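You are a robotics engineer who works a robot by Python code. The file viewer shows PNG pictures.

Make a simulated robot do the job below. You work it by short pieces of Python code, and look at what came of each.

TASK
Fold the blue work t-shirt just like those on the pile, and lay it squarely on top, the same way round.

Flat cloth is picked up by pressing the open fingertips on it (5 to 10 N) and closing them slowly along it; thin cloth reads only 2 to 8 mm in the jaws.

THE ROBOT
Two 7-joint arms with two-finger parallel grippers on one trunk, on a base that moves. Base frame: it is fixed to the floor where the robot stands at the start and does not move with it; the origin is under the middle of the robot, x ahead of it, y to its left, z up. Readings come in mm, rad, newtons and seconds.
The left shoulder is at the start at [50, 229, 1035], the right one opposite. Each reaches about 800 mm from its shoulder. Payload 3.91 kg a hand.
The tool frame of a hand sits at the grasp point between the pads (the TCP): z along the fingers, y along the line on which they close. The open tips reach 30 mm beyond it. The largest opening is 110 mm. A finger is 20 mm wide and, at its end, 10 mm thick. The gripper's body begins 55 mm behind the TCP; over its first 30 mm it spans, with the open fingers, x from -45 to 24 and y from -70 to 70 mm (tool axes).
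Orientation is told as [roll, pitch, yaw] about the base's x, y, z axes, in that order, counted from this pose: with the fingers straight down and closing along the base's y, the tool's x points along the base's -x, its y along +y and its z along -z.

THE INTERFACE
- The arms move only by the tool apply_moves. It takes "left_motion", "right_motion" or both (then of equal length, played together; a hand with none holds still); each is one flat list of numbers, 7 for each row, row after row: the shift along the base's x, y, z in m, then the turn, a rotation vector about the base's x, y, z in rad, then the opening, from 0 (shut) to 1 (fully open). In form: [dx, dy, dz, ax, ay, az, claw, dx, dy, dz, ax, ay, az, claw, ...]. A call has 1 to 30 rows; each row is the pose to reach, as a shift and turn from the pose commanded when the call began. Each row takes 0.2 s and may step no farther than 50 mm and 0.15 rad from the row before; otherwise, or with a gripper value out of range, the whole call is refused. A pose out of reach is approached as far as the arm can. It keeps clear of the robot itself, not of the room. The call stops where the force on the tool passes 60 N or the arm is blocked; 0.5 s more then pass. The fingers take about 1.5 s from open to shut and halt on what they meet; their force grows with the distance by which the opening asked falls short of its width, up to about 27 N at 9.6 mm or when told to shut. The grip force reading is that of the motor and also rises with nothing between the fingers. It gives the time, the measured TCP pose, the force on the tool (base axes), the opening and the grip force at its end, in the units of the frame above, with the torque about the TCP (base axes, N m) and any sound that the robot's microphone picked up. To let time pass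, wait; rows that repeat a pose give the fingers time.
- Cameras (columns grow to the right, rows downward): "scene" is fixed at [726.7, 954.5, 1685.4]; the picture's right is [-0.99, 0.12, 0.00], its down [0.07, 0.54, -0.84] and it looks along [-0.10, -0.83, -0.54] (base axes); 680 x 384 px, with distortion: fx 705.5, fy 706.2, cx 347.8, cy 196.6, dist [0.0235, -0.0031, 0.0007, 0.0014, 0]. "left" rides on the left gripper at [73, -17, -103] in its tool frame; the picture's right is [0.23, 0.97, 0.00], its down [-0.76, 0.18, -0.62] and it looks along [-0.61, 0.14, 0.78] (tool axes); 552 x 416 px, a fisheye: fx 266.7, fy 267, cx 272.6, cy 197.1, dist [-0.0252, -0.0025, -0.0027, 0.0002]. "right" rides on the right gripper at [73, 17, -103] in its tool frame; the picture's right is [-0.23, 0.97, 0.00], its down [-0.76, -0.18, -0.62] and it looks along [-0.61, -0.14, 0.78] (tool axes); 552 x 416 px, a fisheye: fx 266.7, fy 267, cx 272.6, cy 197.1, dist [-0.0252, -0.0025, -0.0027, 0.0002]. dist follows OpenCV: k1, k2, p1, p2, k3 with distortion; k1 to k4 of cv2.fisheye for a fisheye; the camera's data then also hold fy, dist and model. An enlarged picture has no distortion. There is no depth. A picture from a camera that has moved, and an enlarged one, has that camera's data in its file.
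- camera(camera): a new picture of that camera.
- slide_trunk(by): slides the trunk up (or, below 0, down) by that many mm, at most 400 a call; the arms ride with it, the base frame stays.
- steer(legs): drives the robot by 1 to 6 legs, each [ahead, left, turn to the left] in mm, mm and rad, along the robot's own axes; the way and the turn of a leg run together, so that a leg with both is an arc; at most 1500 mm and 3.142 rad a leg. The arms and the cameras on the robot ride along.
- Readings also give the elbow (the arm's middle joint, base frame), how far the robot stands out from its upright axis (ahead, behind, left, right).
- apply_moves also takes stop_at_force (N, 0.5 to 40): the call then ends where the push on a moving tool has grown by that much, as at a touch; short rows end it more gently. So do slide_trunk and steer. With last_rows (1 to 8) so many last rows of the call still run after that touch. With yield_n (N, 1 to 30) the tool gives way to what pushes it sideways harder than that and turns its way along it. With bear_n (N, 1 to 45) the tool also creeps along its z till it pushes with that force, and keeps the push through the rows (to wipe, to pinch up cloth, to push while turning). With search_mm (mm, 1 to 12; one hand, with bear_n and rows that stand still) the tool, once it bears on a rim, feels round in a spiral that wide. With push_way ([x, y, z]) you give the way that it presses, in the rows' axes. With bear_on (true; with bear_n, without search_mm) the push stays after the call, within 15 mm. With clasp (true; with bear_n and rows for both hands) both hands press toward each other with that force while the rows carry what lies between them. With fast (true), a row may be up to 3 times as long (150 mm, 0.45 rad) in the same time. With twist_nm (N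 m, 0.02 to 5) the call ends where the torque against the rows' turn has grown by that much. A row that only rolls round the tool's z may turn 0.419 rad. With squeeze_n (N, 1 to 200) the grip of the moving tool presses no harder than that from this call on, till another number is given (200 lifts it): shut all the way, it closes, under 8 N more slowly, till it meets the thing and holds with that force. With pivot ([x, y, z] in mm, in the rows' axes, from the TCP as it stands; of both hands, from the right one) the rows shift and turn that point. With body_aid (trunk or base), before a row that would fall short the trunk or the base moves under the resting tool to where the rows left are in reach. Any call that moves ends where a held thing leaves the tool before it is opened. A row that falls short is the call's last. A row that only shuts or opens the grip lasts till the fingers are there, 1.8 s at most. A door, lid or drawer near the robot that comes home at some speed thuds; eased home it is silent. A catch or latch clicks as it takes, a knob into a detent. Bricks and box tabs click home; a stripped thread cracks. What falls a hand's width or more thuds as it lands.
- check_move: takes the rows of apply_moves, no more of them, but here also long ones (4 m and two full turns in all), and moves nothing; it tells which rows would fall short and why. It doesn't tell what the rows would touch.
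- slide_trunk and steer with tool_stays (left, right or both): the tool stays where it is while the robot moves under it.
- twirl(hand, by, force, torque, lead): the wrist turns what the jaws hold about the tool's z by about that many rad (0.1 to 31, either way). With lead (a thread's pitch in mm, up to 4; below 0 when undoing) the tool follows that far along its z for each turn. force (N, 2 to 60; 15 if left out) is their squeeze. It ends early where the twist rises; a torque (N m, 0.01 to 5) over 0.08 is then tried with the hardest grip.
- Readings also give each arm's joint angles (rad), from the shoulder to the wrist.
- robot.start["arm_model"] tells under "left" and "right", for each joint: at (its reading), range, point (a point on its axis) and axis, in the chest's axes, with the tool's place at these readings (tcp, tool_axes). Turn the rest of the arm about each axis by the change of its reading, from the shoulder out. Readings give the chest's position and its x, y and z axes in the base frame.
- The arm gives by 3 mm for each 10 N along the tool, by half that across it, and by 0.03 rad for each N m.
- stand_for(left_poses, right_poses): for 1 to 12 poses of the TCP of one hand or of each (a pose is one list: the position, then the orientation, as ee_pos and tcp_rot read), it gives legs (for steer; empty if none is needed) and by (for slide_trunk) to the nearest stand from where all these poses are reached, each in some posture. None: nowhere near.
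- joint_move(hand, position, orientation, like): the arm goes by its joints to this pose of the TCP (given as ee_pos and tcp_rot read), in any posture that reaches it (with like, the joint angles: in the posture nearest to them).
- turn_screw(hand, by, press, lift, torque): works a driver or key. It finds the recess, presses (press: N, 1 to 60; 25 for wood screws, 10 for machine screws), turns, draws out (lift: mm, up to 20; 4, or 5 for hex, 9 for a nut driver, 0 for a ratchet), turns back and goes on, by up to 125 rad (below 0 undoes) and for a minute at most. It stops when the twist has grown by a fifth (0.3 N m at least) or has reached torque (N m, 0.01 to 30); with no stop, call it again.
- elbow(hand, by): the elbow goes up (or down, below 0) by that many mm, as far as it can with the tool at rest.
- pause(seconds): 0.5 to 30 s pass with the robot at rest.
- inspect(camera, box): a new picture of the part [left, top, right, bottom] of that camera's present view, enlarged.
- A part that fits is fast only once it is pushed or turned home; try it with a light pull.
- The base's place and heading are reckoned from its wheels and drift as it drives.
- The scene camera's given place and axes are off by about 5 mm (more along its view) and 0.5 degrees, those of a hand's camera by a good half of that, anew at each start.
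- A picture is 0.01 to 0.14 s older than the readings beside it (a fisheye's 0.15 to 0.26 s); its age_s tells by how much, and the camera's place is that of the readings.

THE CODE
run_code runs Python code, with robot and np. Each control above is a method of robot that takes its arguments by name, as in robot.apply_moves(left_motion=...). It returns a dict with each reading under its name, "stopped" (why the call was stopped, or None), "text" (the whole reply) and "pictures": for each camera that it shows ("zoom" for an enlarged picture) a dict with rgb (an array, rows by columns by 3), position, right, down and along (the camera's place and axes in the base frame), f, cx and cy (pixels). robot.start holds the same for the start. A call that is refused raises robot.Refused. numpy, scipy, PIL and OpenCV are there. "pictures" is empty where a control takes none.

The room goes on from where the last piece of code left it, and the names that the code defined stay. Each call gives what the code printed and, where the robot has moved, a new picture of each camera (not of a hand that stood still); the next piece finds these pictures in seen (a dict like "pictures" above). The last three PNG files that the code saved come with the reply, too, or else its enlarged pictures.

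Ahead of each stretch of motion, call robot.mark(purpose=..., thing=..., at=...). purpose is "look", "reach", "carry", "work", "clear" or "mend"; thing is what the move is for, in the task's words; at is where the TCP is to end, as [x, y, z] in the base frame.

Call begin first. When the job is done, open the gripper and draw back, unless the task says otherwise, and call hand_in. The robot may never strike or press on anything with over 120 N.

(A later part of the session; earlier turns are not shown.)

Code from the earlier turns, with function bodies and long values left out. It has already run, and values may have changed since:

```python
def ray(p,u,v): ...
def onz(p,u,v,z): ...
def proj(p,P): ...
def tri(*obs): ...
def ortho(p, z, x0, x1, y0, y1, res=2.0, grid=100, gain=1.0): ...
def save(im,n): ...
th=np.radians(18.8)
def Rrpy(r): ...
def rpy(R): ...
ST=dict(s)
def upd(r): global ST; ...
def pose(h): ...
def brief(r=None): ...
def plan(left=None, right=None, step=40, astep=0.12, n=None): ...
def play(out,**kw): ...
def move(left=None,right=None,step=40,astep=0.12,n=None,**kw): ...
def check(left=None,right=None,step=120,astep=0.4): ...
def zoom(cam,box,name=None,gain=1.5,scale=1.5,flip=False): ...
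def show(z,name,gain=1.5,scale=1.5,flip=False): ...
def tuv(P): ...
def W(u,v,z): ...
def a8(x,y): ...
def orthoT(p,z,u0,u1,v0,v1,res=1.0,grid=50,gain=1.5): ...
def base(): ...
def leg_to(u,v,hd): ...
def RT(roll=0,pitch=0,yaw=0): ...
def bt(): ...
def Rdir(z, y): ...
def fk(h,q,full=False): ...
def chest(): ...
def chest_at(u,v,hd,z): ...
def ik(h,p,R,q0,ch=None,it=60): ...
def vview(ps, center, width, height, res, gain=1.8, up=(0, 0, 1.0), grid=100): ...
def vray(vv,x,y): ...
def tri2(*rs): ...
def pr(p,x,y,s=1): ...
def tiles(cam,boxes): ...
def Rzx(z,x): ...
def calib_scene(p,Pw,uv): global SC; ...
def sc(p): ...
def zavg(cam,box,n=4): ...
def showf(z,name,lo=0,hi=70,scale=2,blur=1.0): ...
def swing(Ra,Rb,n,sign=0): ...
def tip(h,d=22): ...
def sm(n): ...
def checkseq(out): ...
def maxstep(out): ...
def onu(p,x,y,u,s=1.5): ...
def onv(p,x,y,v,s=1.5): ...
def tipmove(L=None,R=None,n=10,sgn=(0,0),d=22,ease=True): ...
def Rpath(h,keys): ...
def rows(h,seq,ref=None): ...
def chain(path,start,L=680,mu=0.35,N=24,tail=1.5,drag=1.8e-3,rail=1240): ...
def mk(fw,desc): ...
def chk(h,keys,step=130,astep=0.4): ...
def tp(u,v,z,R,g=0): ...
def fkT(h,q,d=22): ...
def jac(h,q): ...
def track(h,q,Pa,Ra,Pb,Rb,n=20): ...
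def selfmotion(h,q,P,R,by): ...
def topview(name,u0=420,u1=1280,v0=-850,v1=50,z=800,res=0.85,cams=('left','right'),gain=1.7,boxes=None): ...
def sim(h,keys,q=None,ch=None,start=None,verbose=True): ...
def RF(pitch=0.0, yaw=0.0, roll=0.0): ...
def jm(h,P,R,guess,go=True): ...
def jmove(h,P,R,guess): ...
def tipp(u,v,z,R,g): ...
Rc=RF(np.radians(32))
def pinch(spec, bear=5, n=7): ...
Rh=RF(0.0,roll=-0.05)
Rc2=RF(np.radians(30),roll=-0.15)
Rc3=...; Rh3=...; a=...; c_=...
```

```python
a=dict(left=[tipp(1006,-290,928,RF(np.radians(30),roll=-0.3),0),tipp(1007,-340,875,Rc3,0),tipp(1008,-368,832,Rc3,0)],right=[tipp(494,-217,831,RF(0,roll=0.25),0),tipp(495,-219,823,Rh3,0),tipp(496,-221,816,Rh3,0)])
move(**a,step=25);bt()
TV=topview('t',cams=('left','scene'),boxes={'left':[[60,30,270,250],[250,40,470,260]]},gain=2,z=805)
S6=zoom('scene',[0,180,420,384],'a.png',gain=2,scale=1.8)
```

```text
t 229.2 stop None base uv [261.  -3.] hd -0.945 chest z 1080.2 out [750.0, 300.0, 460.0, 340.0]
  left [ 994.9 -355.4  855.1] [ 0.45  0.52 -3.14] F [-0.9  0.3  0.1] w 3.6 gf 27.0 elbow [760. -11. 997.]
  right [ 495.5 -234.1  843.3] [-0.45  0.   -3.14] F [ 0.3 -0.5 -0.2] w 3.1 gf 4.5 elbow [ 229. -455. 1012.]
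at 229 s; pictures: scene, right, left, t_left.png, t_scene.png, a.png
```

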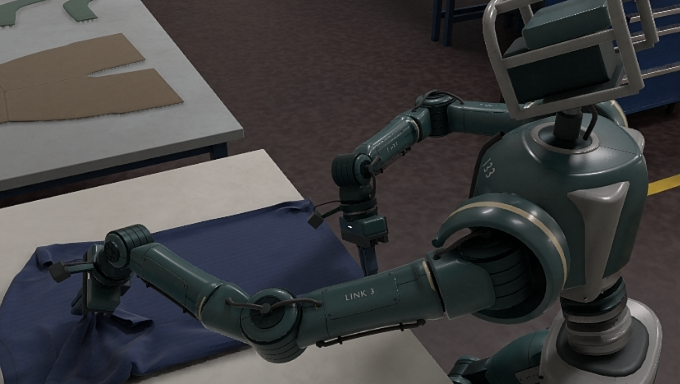

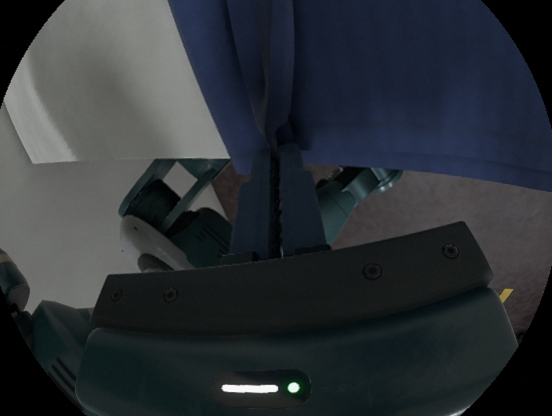

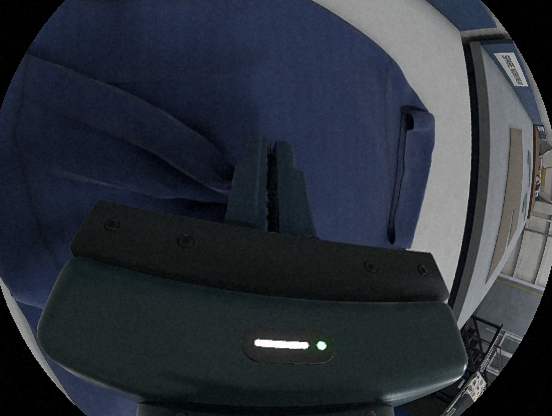

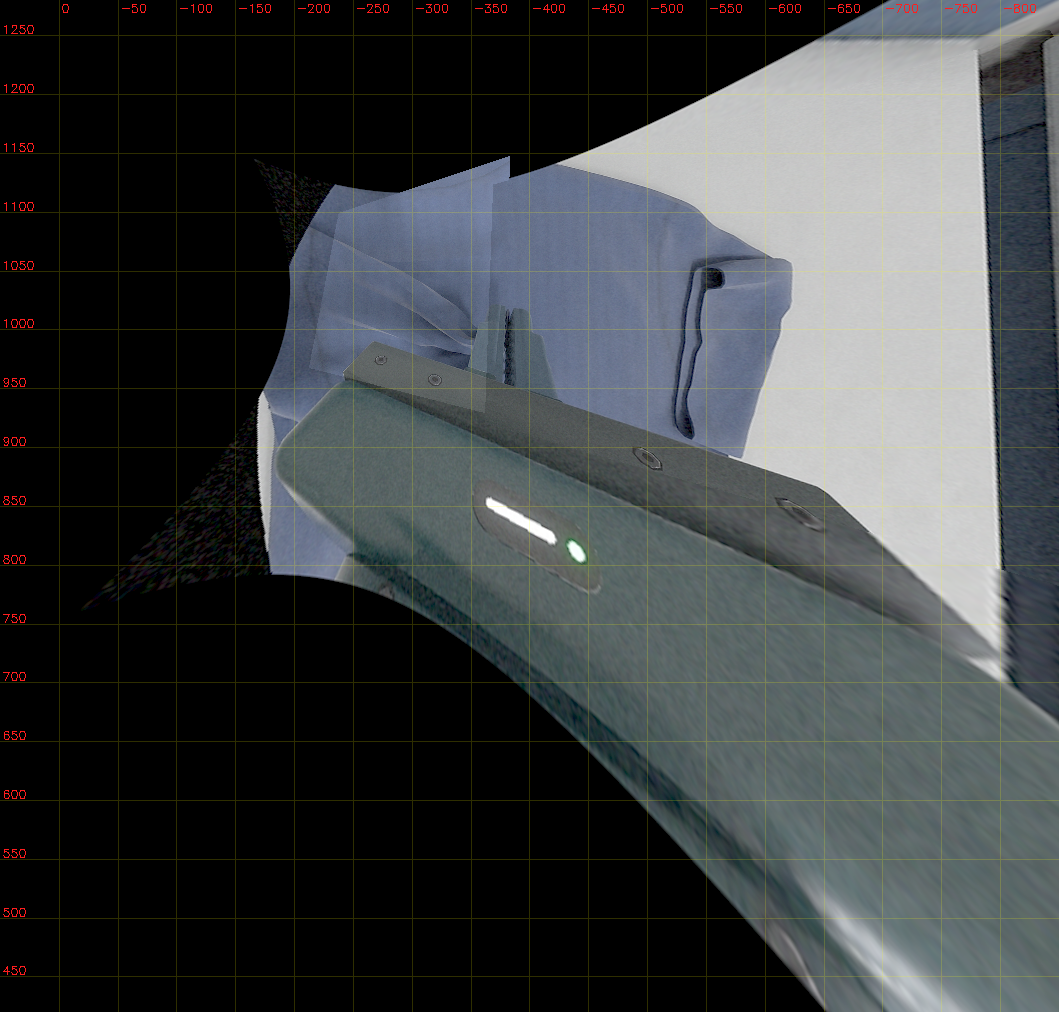

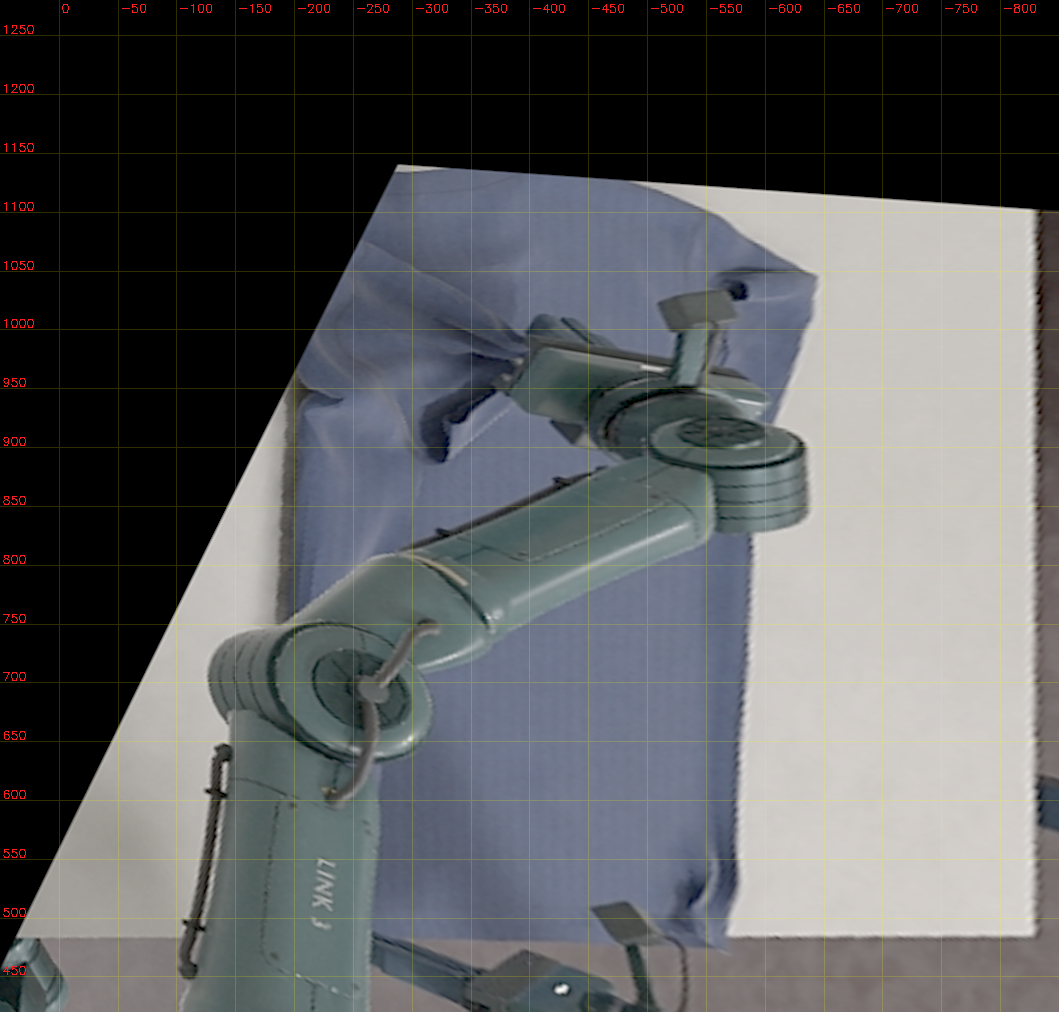

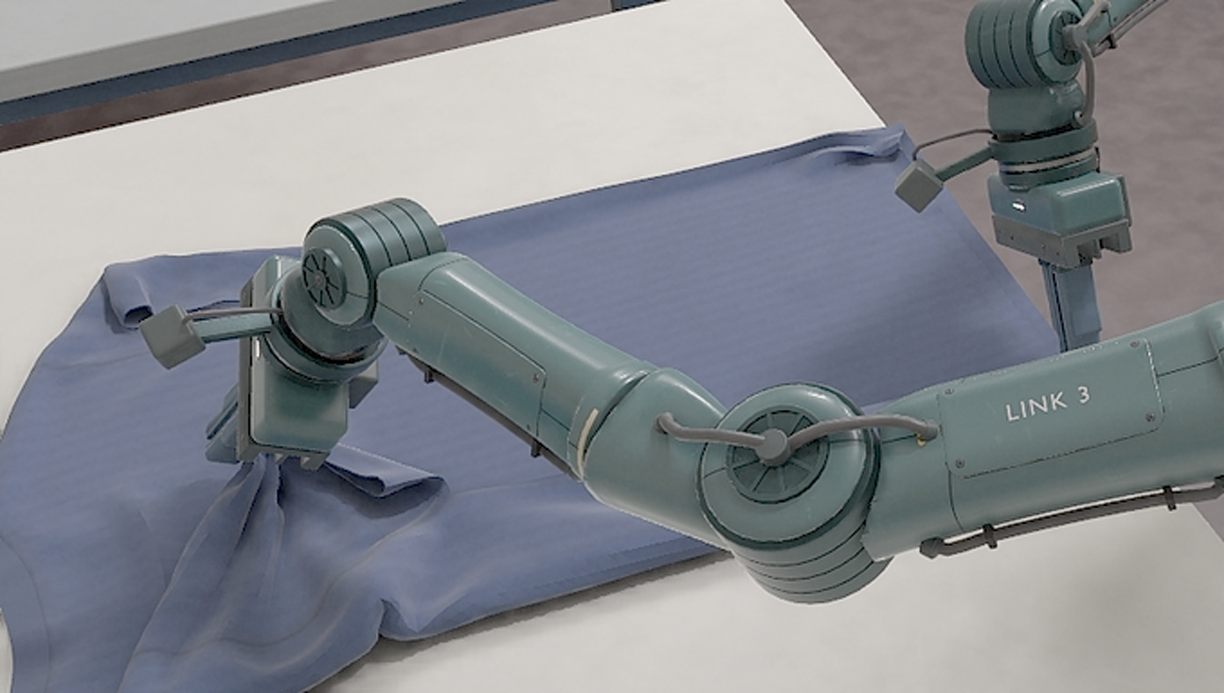

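```python
pl,Rl_=pose('left');pr_,Rr_=pose('right')
robot.mark(purpose='clear',thing='the folded left side of the t-shirt',at=list(W(900,-400,1060)))
sR=[(pr_+W(0,-2,3),Rr_,0.14),(pr_+W(0,-6,6),Rr_,0.28),(pr_+W(0,-18,12),Rr_,0.32),(pr_+W(0,-40,32),Rr_,0.35),(pr_+W(0,-62,62),Rr_,0.4)]
sL=[(pl+W(0,-1,2),Rl_,0.14),(pl+W(0,-3,4),Rl_,0.28),(pl+W(-2,-8,14),Rl_,0.35),(pl+W(-8,-14,40),Rl_,0.4),(pl+W(-20,-14,75),Rl_,0.45)]
o2={}
for h,sq,(P,R,g) in (('left',sL,(W(900,-345,1090),RF(0.55,roll=-0.15),0.5)),('right',sR,(W(560,-430,1010),RF(0.3,roll=0.1),0.5))):
    Rs,_=swing(sq[-1][1],R,6);o2[h]=sq+[(sq[-1][0]+(P-sq[-1][0])*f,Rs[i],g) for i,f in enumerate(np.arange(1,7)/6)]
maxstep(o2)
if checkseq(o2):
    play(o2);bt()
    TV=topview('t',cams=('left','right'),boxes={'left':[[100,10,290,230],[270,10,460,260]],'right':[[100,0,290,260],[270,0,460,230]]},gain=2,z=805)
```

```text
left 11 max step 37.0 0.051
right 11 max step 37.2 0.076
every row is in reach
t 232.1 stop None base uv [261.  -3.] hd -0.945 chest z 1080.2 out [700.0, 300.0, 440.0, 380.0]
  left [ 900.3 -344.7 1090.7] [ 0.15  0.55 -3.15] F [-0.9 -0.   0.1] w 55.4 gf 0.0 elbow [ 752.  -52. 1115.]
  right [ 560.  -430.5 1010.4] [-0.11  0.3  -3.14] F [ 0.4 -0.4 -0.2] w 54.6 gf 0.0 elbow [ 215. -466. 1112.]
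at 232 s; pictures: scene, right, left, t_left.png, t_right.png
```

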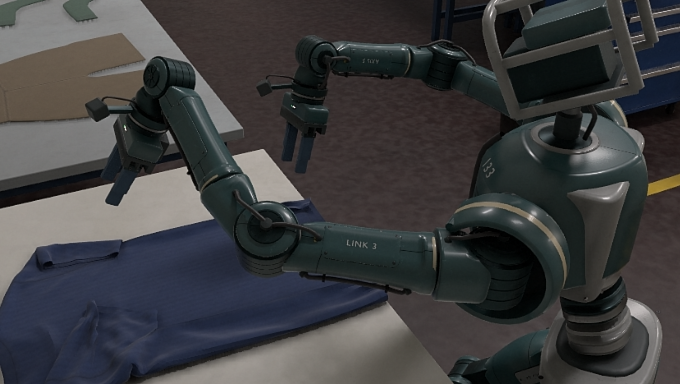

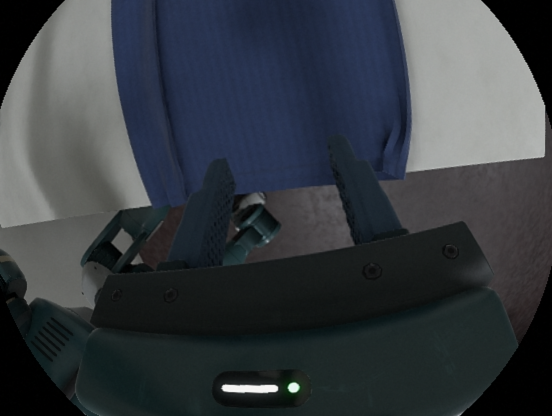

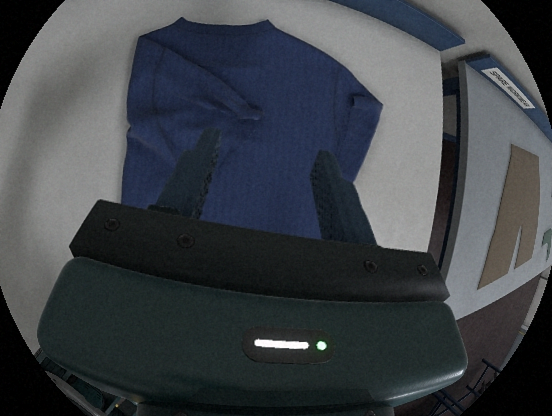

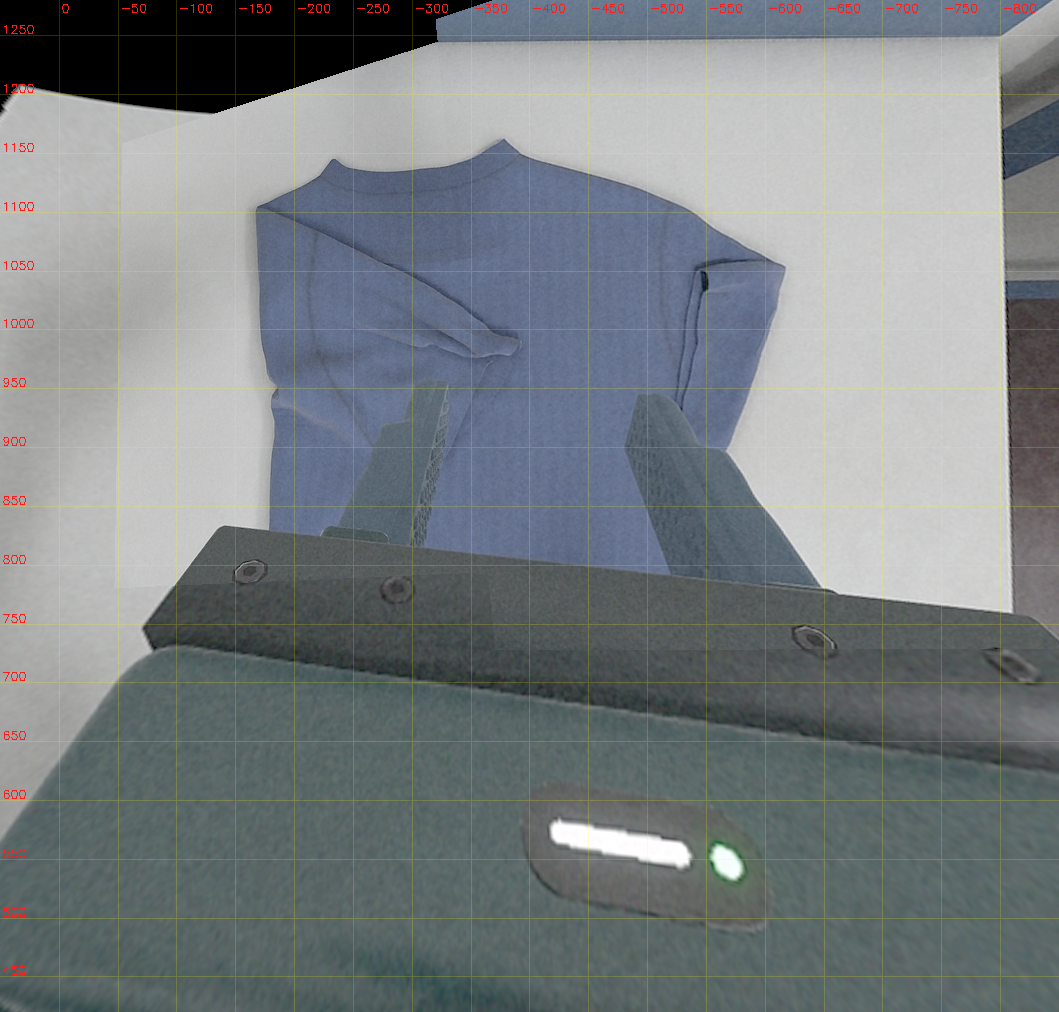

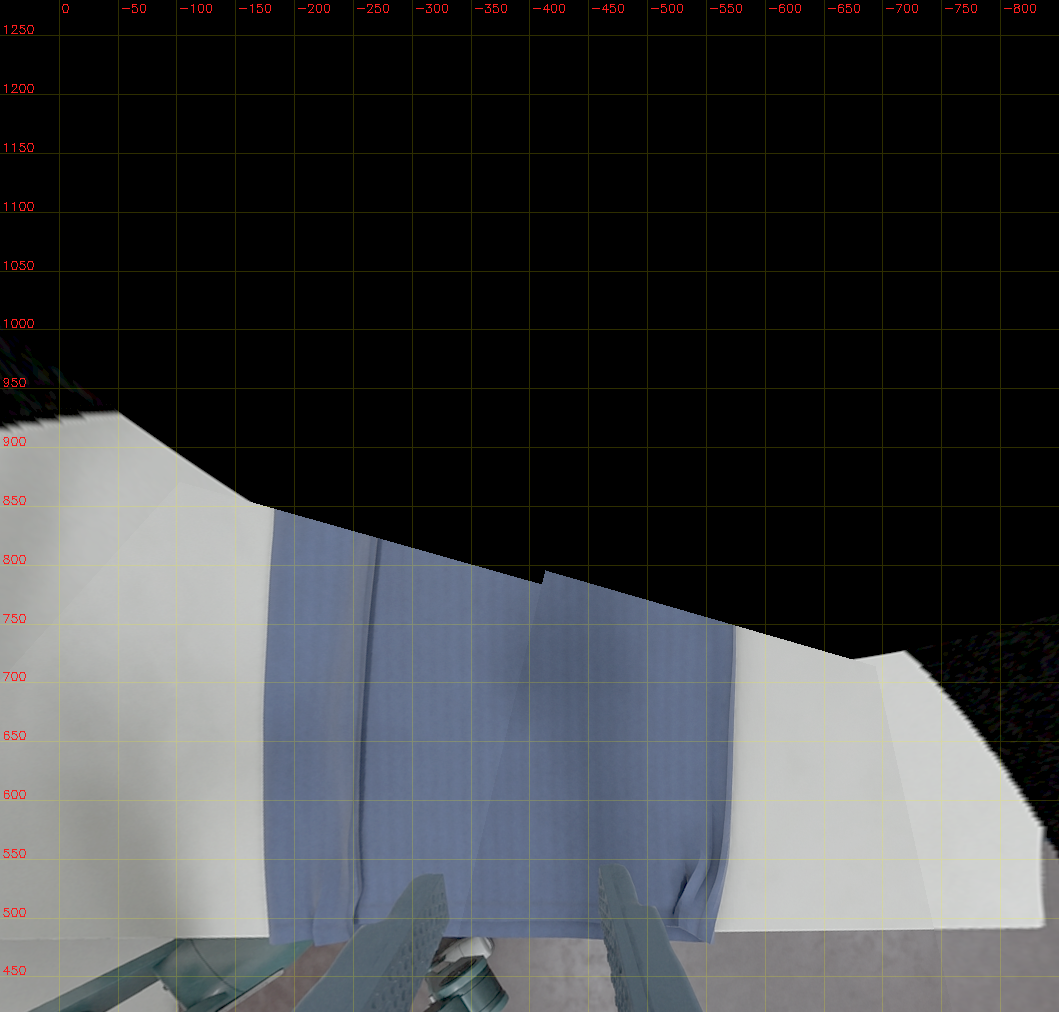

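```python
robot.mark(purpose='reach',thing='the right cuff and hem corner of the t-shirt',at=list(W(1030,-548,840)))
upd(robot.steer(legs=[leg_to(268,-305,np.radians(-55))]));bt()
TV=topview('t',cams=('left',),boxes={'left':[[20,20,200,250],[150,10,330,230]]},gain=2,z=805)
E0=zoom('left',[130,40,260,170])
a=dict(left=[tipp(1030,-552,885,Rc,0.42)],right=[(W(528,-560,915),RF(0),0.46)]);c_=check(**a)
if 'every row' in c_['text']:
    move(**a,step=35);bt()
    E1=zoom('left',[190,40,370,230],'a.png',gain=2.1,scale=2)
    D1=zoom('right',[190,30,370,220],'b.png',gain=2.1,scale=2)
```

```text
t 234.5 stop None base uv [ 271. -299.] hd -0.957 chest z 1080.2 out [700.0, 300.0, 440.0, 380.0]
  left [ 900.1 -654.5 1090.8] [ 0.15  0.55 -3.16] F [-0.5  0.1  0. ] w 55.4 gf 0.1 elbow [ 757. -360. 1115.]
  right [ 559.7 -733.7 1009.8] [-0.11  0.3  -3.16] F [ 0.6 -0.5 -0.2] w 54.6 gf 0.0 elbow [ 214. -765. 1112.]
every row is in reach
t 236.6 stop None base uv [ 271. -300.] hd -0.957 chest z 1080.2 out [670.0, 300.0, 500.0, 300.0]
  left [1014.5 -551.8  909.7] [-0.    0.56 -3.14] F [-0.5  0.1  0.3] w 45.4 gf 0.0 elbow [ 786. -281. 1036.]
  right [ 528.  -560.3  915.2] [ 0.    0.   -3.15] F [ 0.7 -0.2  0.1] w 51.4 gf 0.1 elbow [ 282. -733. 1096.]
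at 237 s; pictures: scene, right, left, t_left.png, a.png, b.png
```

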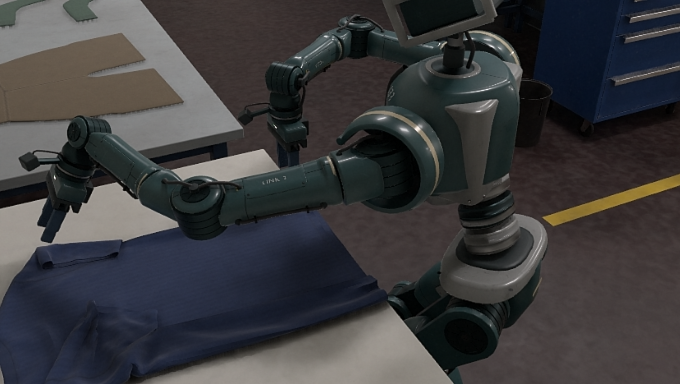

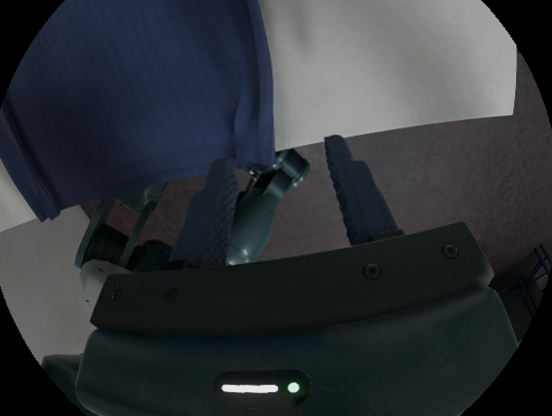

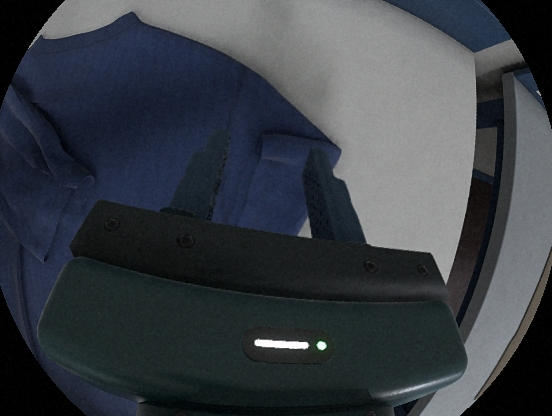

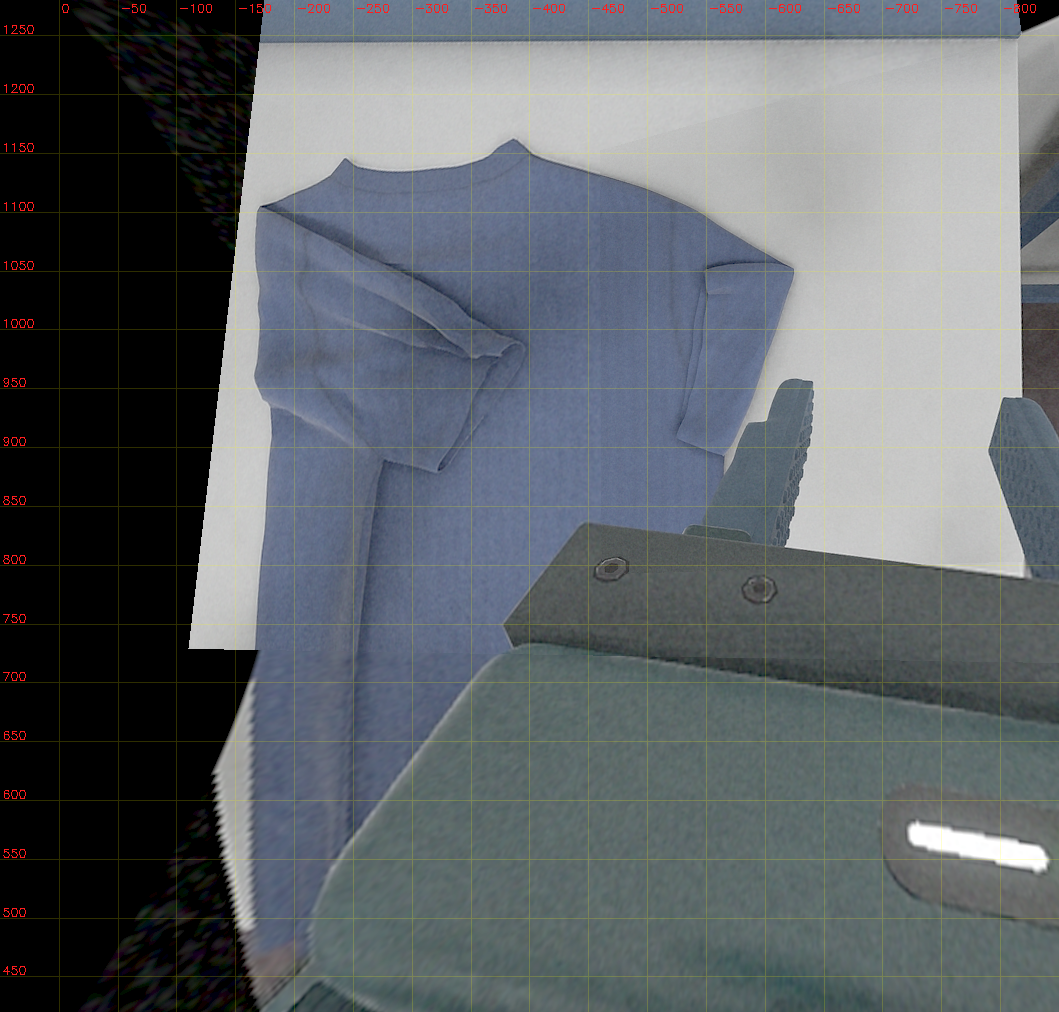

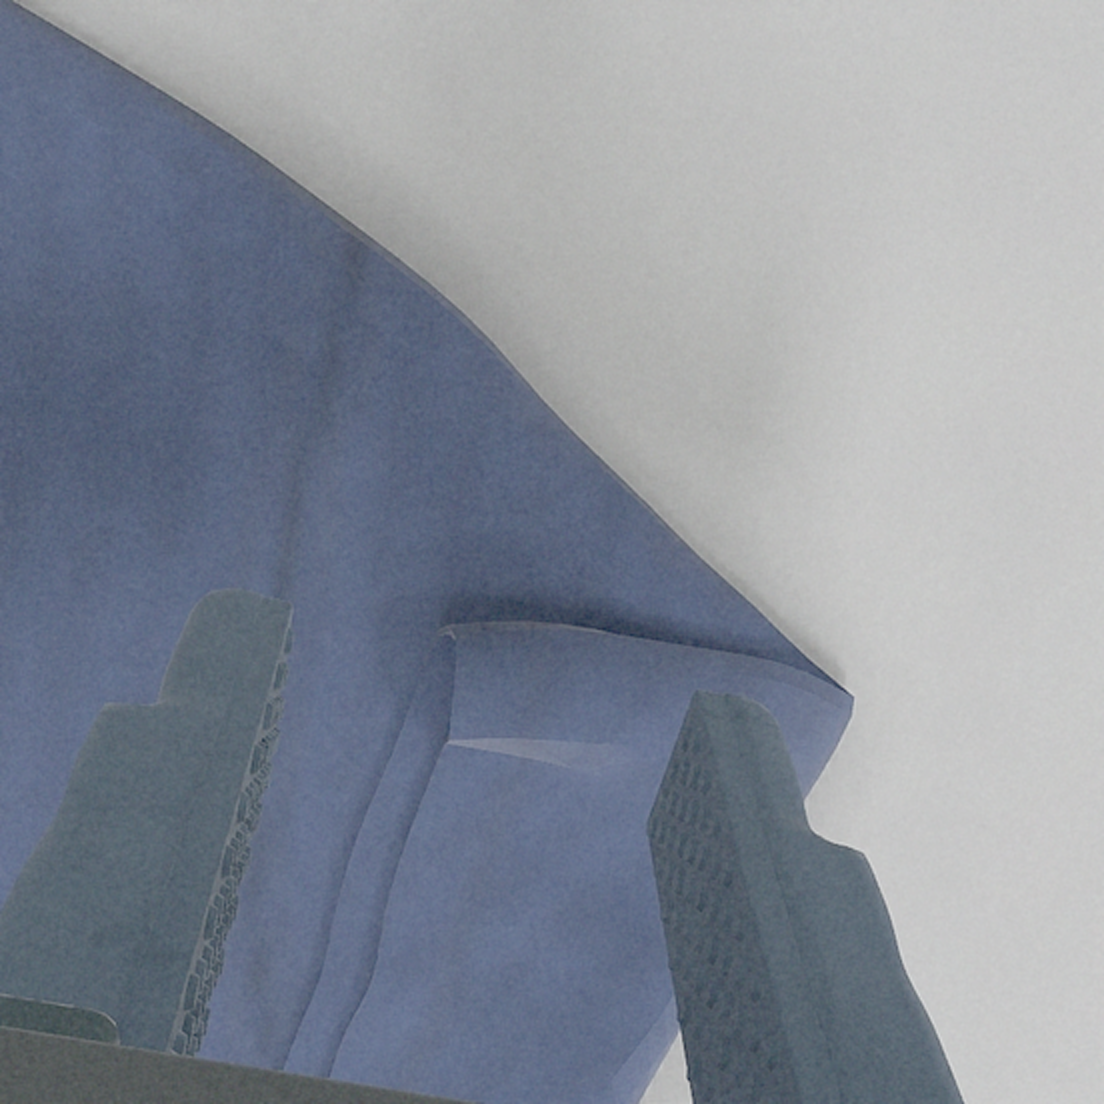

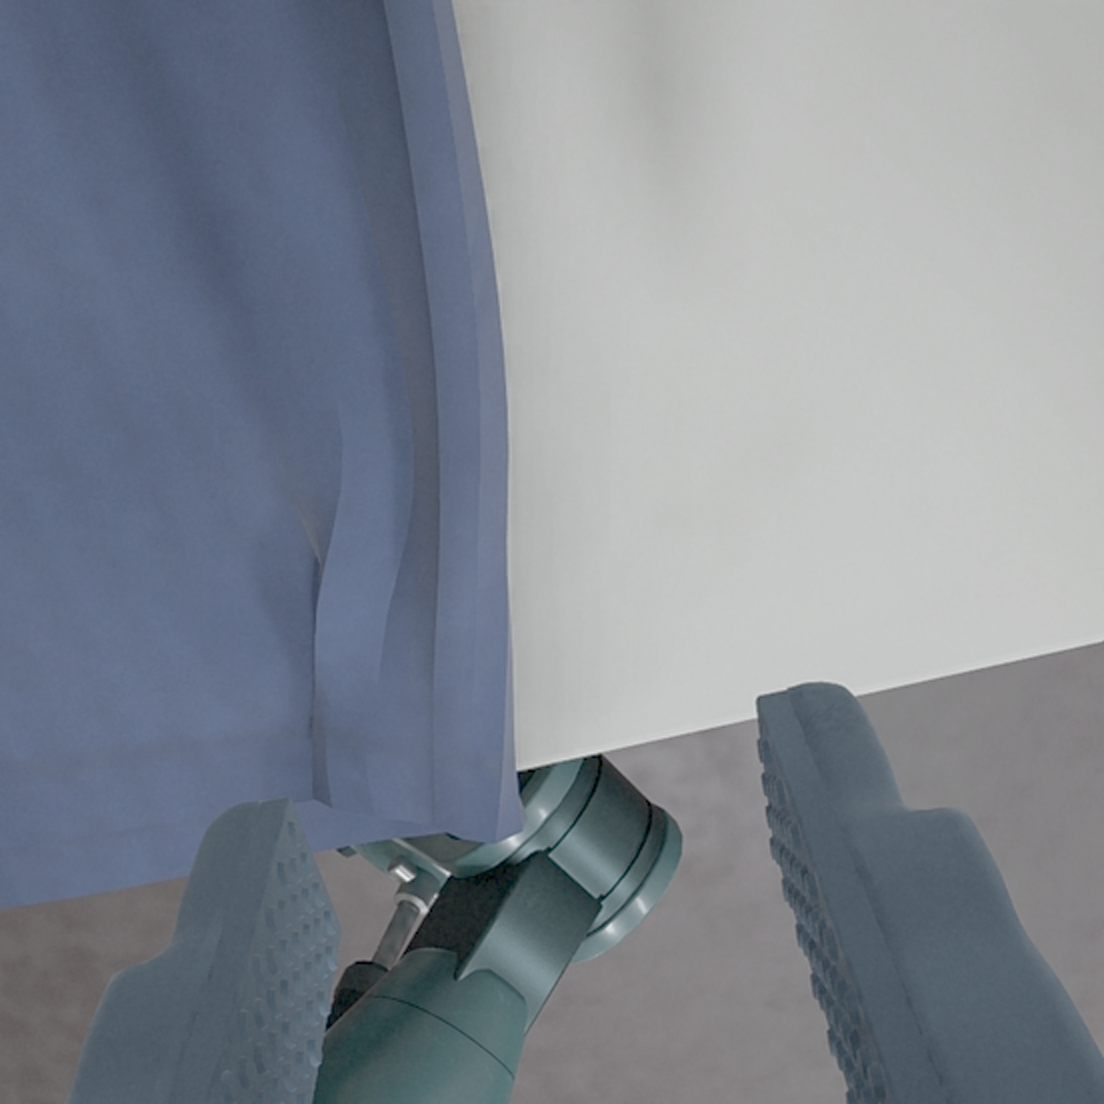

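```python
show(E0,'a.png',gain=2.1,scale=2)
save(orthoT([D1],803,440,600,-640,-480,res=0.2,grid=10,gain=2.1),'b.png')
S6=zoom('scene',[25,230,135,280],'c.png',gain=2.1,scale=1.6)
```

```text
at 237 s; pictures: a.png, b.png, c.png
```

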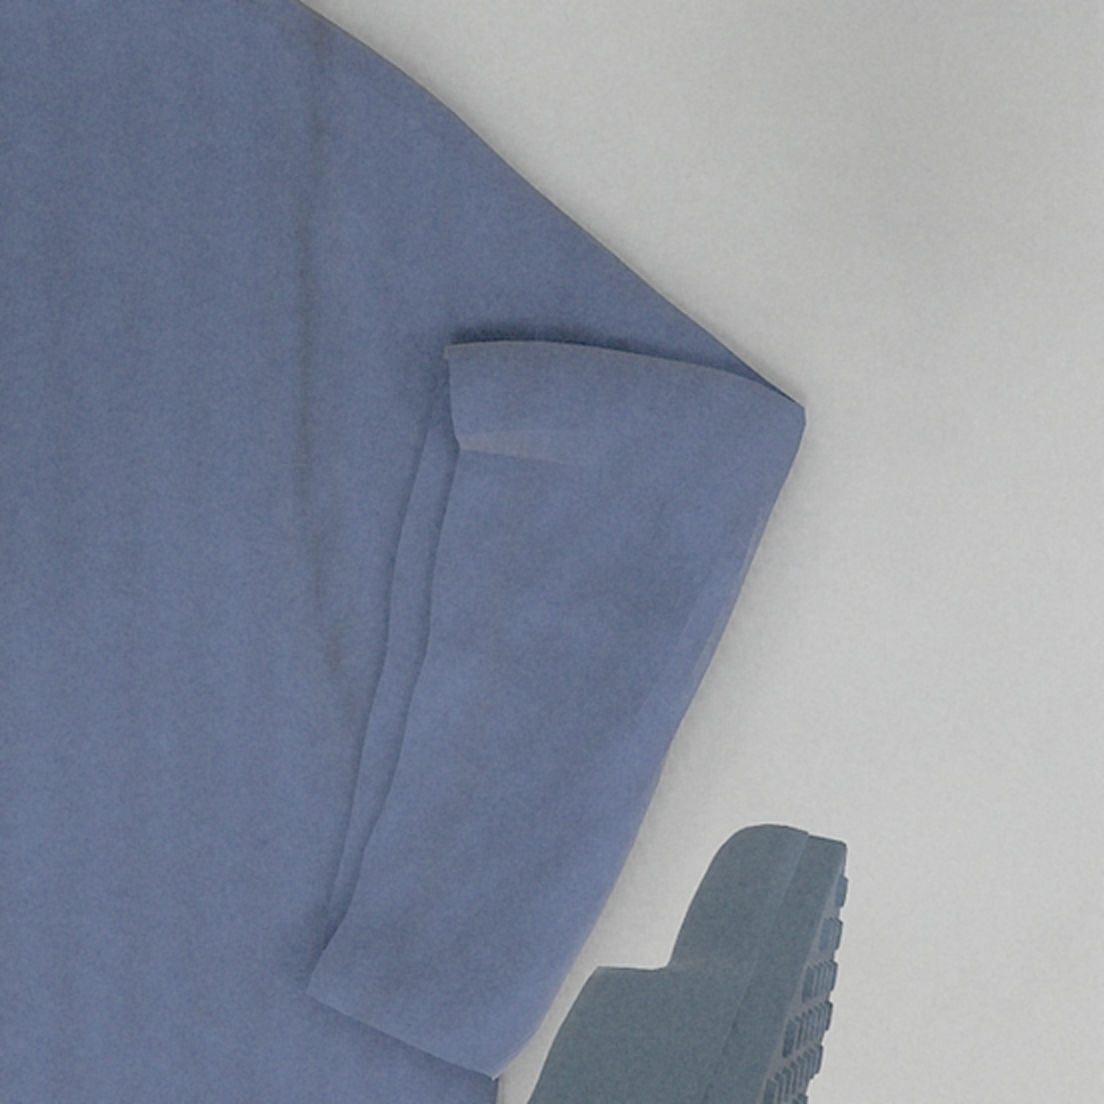

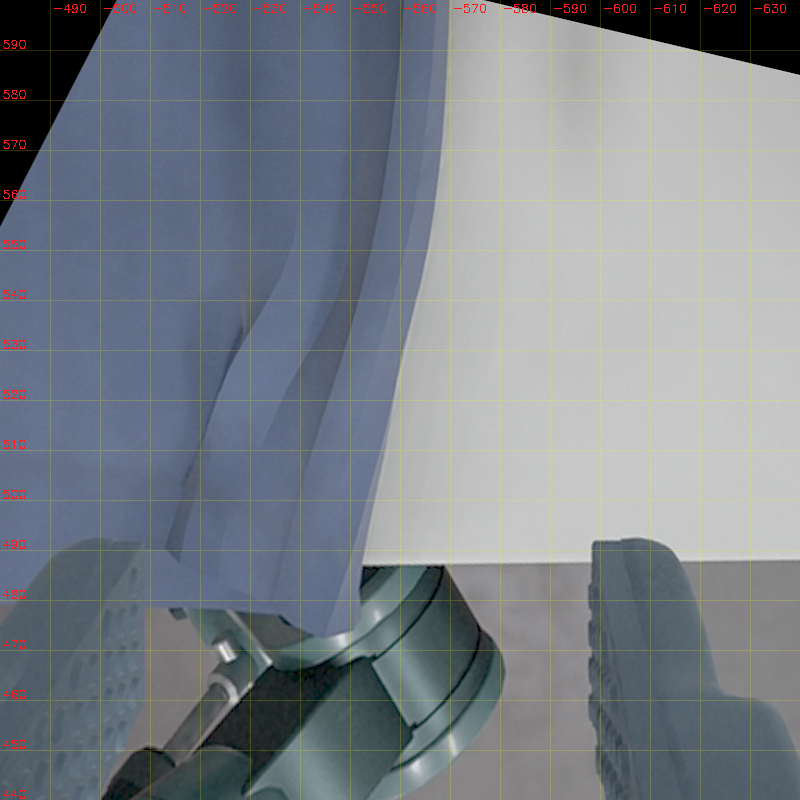

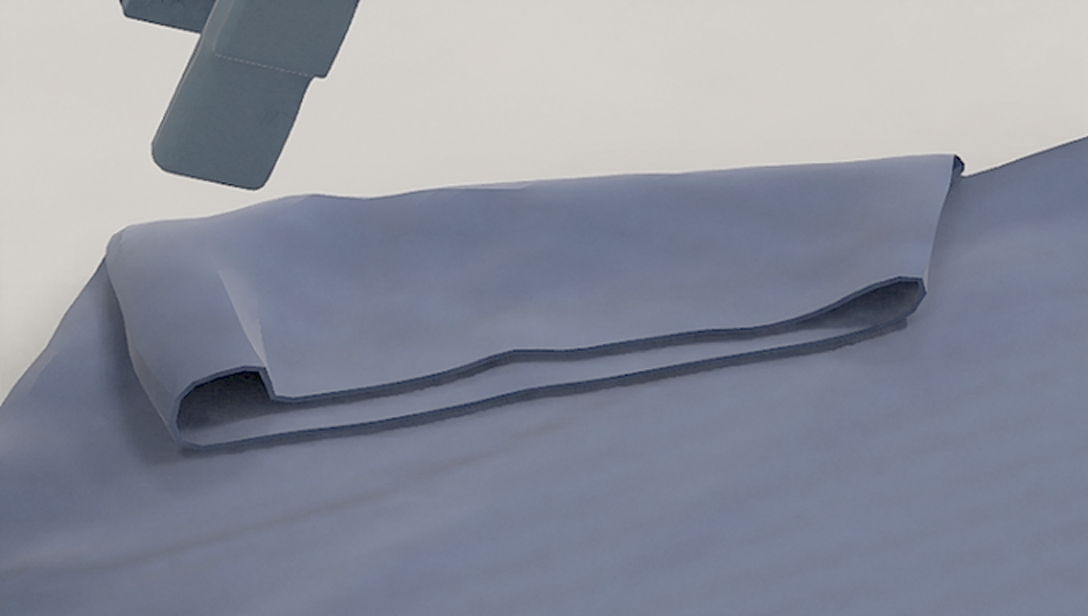

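```python
for qa,qb in [((445,348),(441,630)),((460,443),(448,742)),((805,407),(852,696))]:
    X,e=tri((E0,qa[0]/2,qa[1]/2),(E1,qb[0]/2,qb[1]/2));print(tuv(X).round(1),e)
TV=topview('t',cams=('right',),u0=440,u1=700,v0=-640,v1=-120,res=0.5,boxes={'right':[[0,60,150,240],[120,0,300,220]]},gain=2,z=805)
```

```text
[1051.3 -547.   800.2] [0.2, 0.2]
[1031.8 -551.6  802.6] [0.2, 0.2]
[1055.2 -625.   797.3] [0.6, 0.6]
at 237 s; pictures: t_right.png
```

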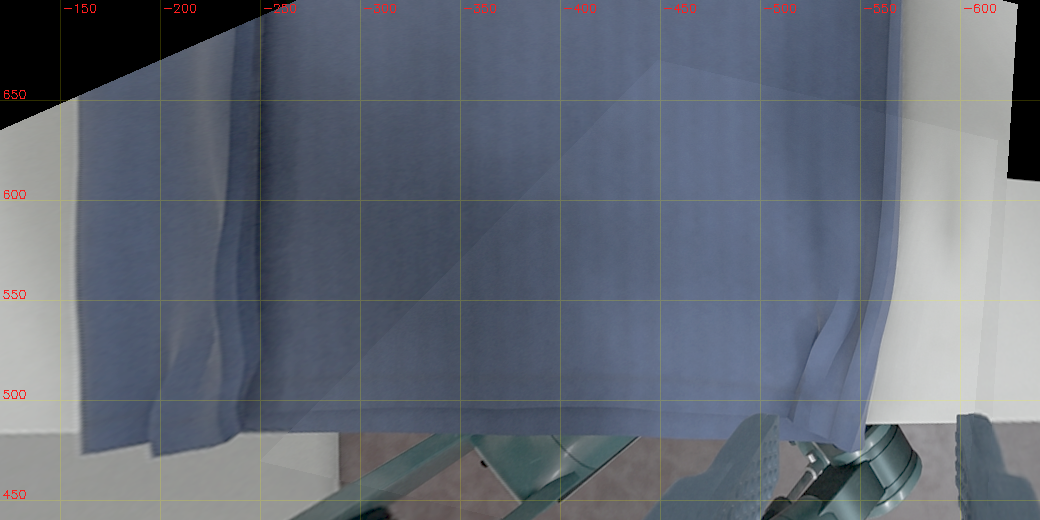

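```python
Rs_=Rzx([np.sin(np.radians(7)),-np.sin(np.radians(39)),-np.cos(np.radians(39))],[0,-0.78,0.63]);print([tuv(Rs_[:,i]).round(2) for i in range(3)])
a=dict(left=[tipp(1040,-562,845,Rs_,0.36),tipp(1041,-569,822,Rs_,0.36)],right=[(W(508,-546,880),RF(0,roll=0.05),0.46),tipp(504,-543,822,RF(0,roll=0.05),0.46)]);c_=check(**a)
if 'every row' in c_['text']:
    robot.mark(purpose='reach',thing='the right cuff and hem corner of the t-shirt',at=list(W(1038,-550,836)))
    move(**a,step=25,astep=0.13)
    move(left=[tipp(1041,-570,806,Rs_,0.36)],step=3,stop_at_force=2);bt();print(tuv(tip('left',30)).round(1))
    E2=zoom('left',[190,80,370,240],'a.png',gain=2.2,scale=1.5)
    S6=zoom('scene',[15,215,135,280],'c.png',gain=2.1,scale=1.6)
```

```text
[array([-0.  , -0.78,  0.63]), array([-0.99, -0.08, -0.09]), array([ 0.12, -0.62, -0.77])]
every row is in reach
STOP stopped in row 6 (left hand): the force on the tool changed by as much as was asked; the commanded pose now lies on the row's line, as far along as the tool got
t 242.2 stop stopped in row 6 (left hand): the force on the tool changed by as much as was asked; the commanded pose now lies on the row's line, as far along as the tool got base uv [ 271. -300.] hd -0.957 chest z 1080.2 out [680.0, 300.0, 590.0, 300.0]
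  left [1037.7 -550.7  836.3] [-0.12  0.68  1.57] F [-0.2 -0.3  0.9] w 39.5 gf 0.0 elbow [ 787. -237. 1000.]
  right [ 504.1 -543.8  852.7] [-0.05 -0.   -3.14] F [ 0.1 -0.3  0. ] w 51.4 gf 0.1 elbow [ 269. -740. 1058.]
[1041.3 -569.4  813.2]
at 242 s; pictures: scene, right, left, a.png, c.png
```

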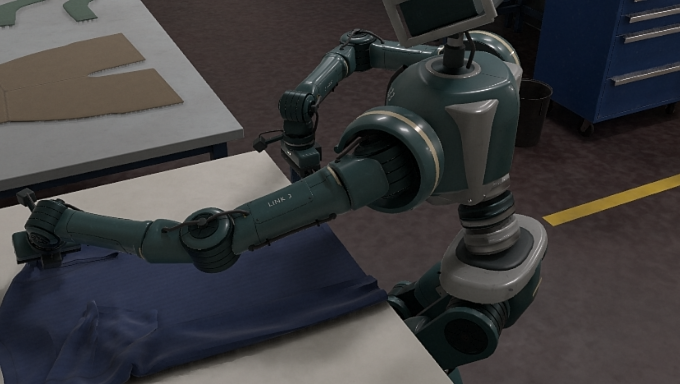

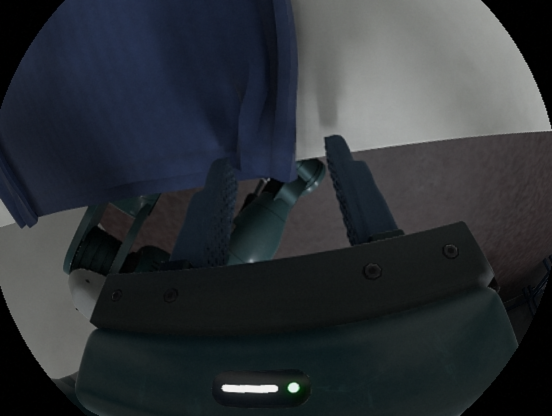

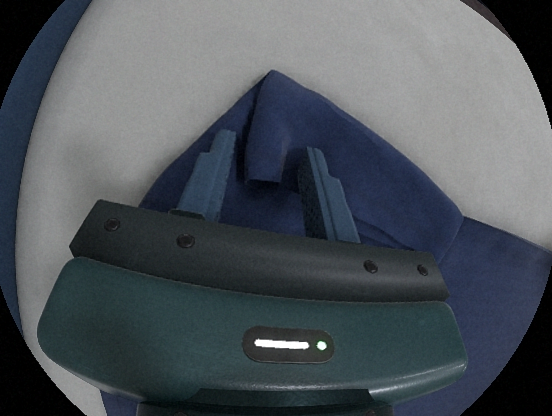

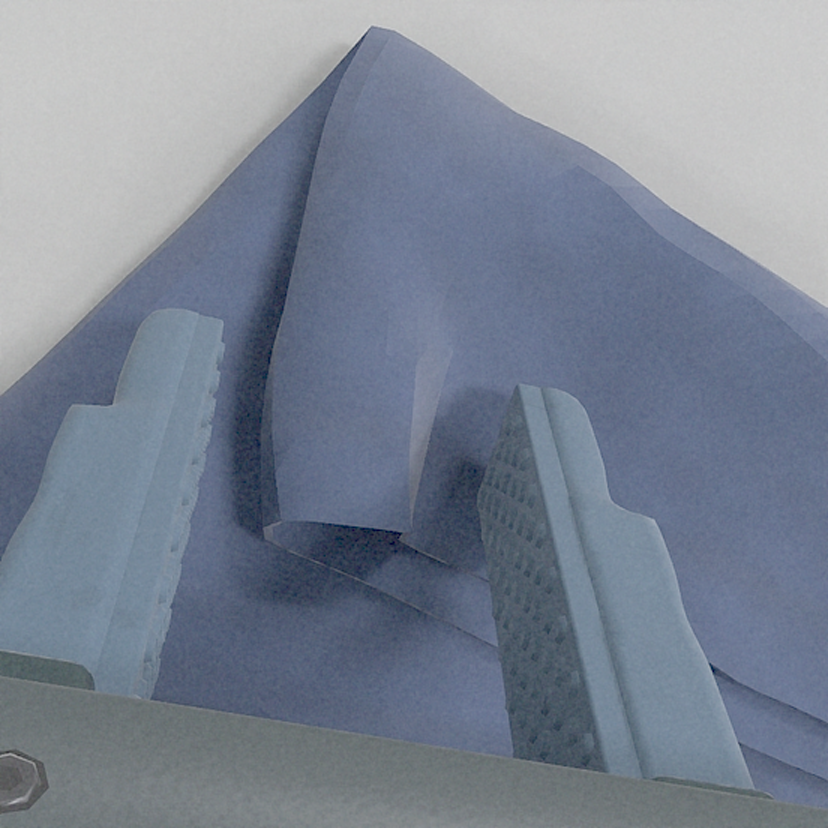

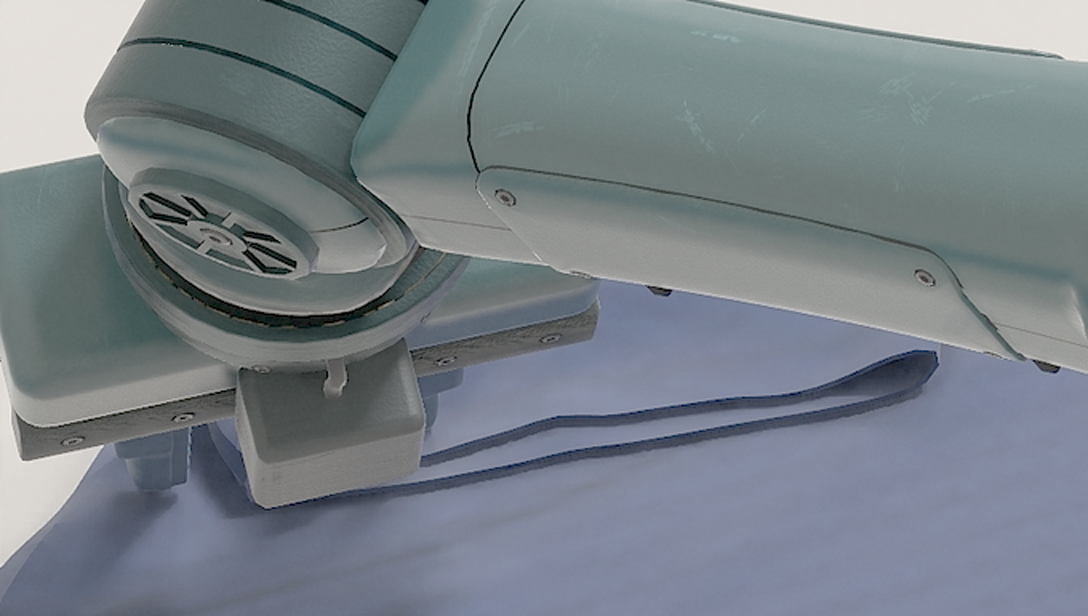

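```python
import inspect as _ins
bt()
for c in ('scene','left','right'):
    p=robot.camera(camera=c)['pictures'][c]; show(p,c+'.png',gain=1.5,scale=1.6)
print(ST['left_joint angles'],ST['right_joint angles'])
```

```text
t 242.2 stop stopped in row 6 (left hand): the force on the tool changed by as much as was asked; the commanded pose now lies on the row's line, as far along as the tool got base uv [ 271. -300.] hd -0.957 chest z 1080.2 out [680.0, 300.0, 590.0, 300.0]
  left [1037.7 -550.7  836.3] [-0.12  0.68  1.57] F [-0.2 -0.3  0.9] w 39.5 gf 0.0 elbow [ 787. -237. 1000.]
  right [ 504.1 -543.8  852.7] [-0.05 -0.   -3.14] F [ 0.1 -0.3  0. ] w 51.4 gf 0.1 elbow [ 269. -740. 1058.]
[1.126, 0.881, -0.97, 0.768, -1.484, 0.995, -0.906] [1.501, 0.145, -1.627, 1.838, -1.614, 1.491, 0.728]
at 242 s; pictures: scene.png, left.png, right.png
```

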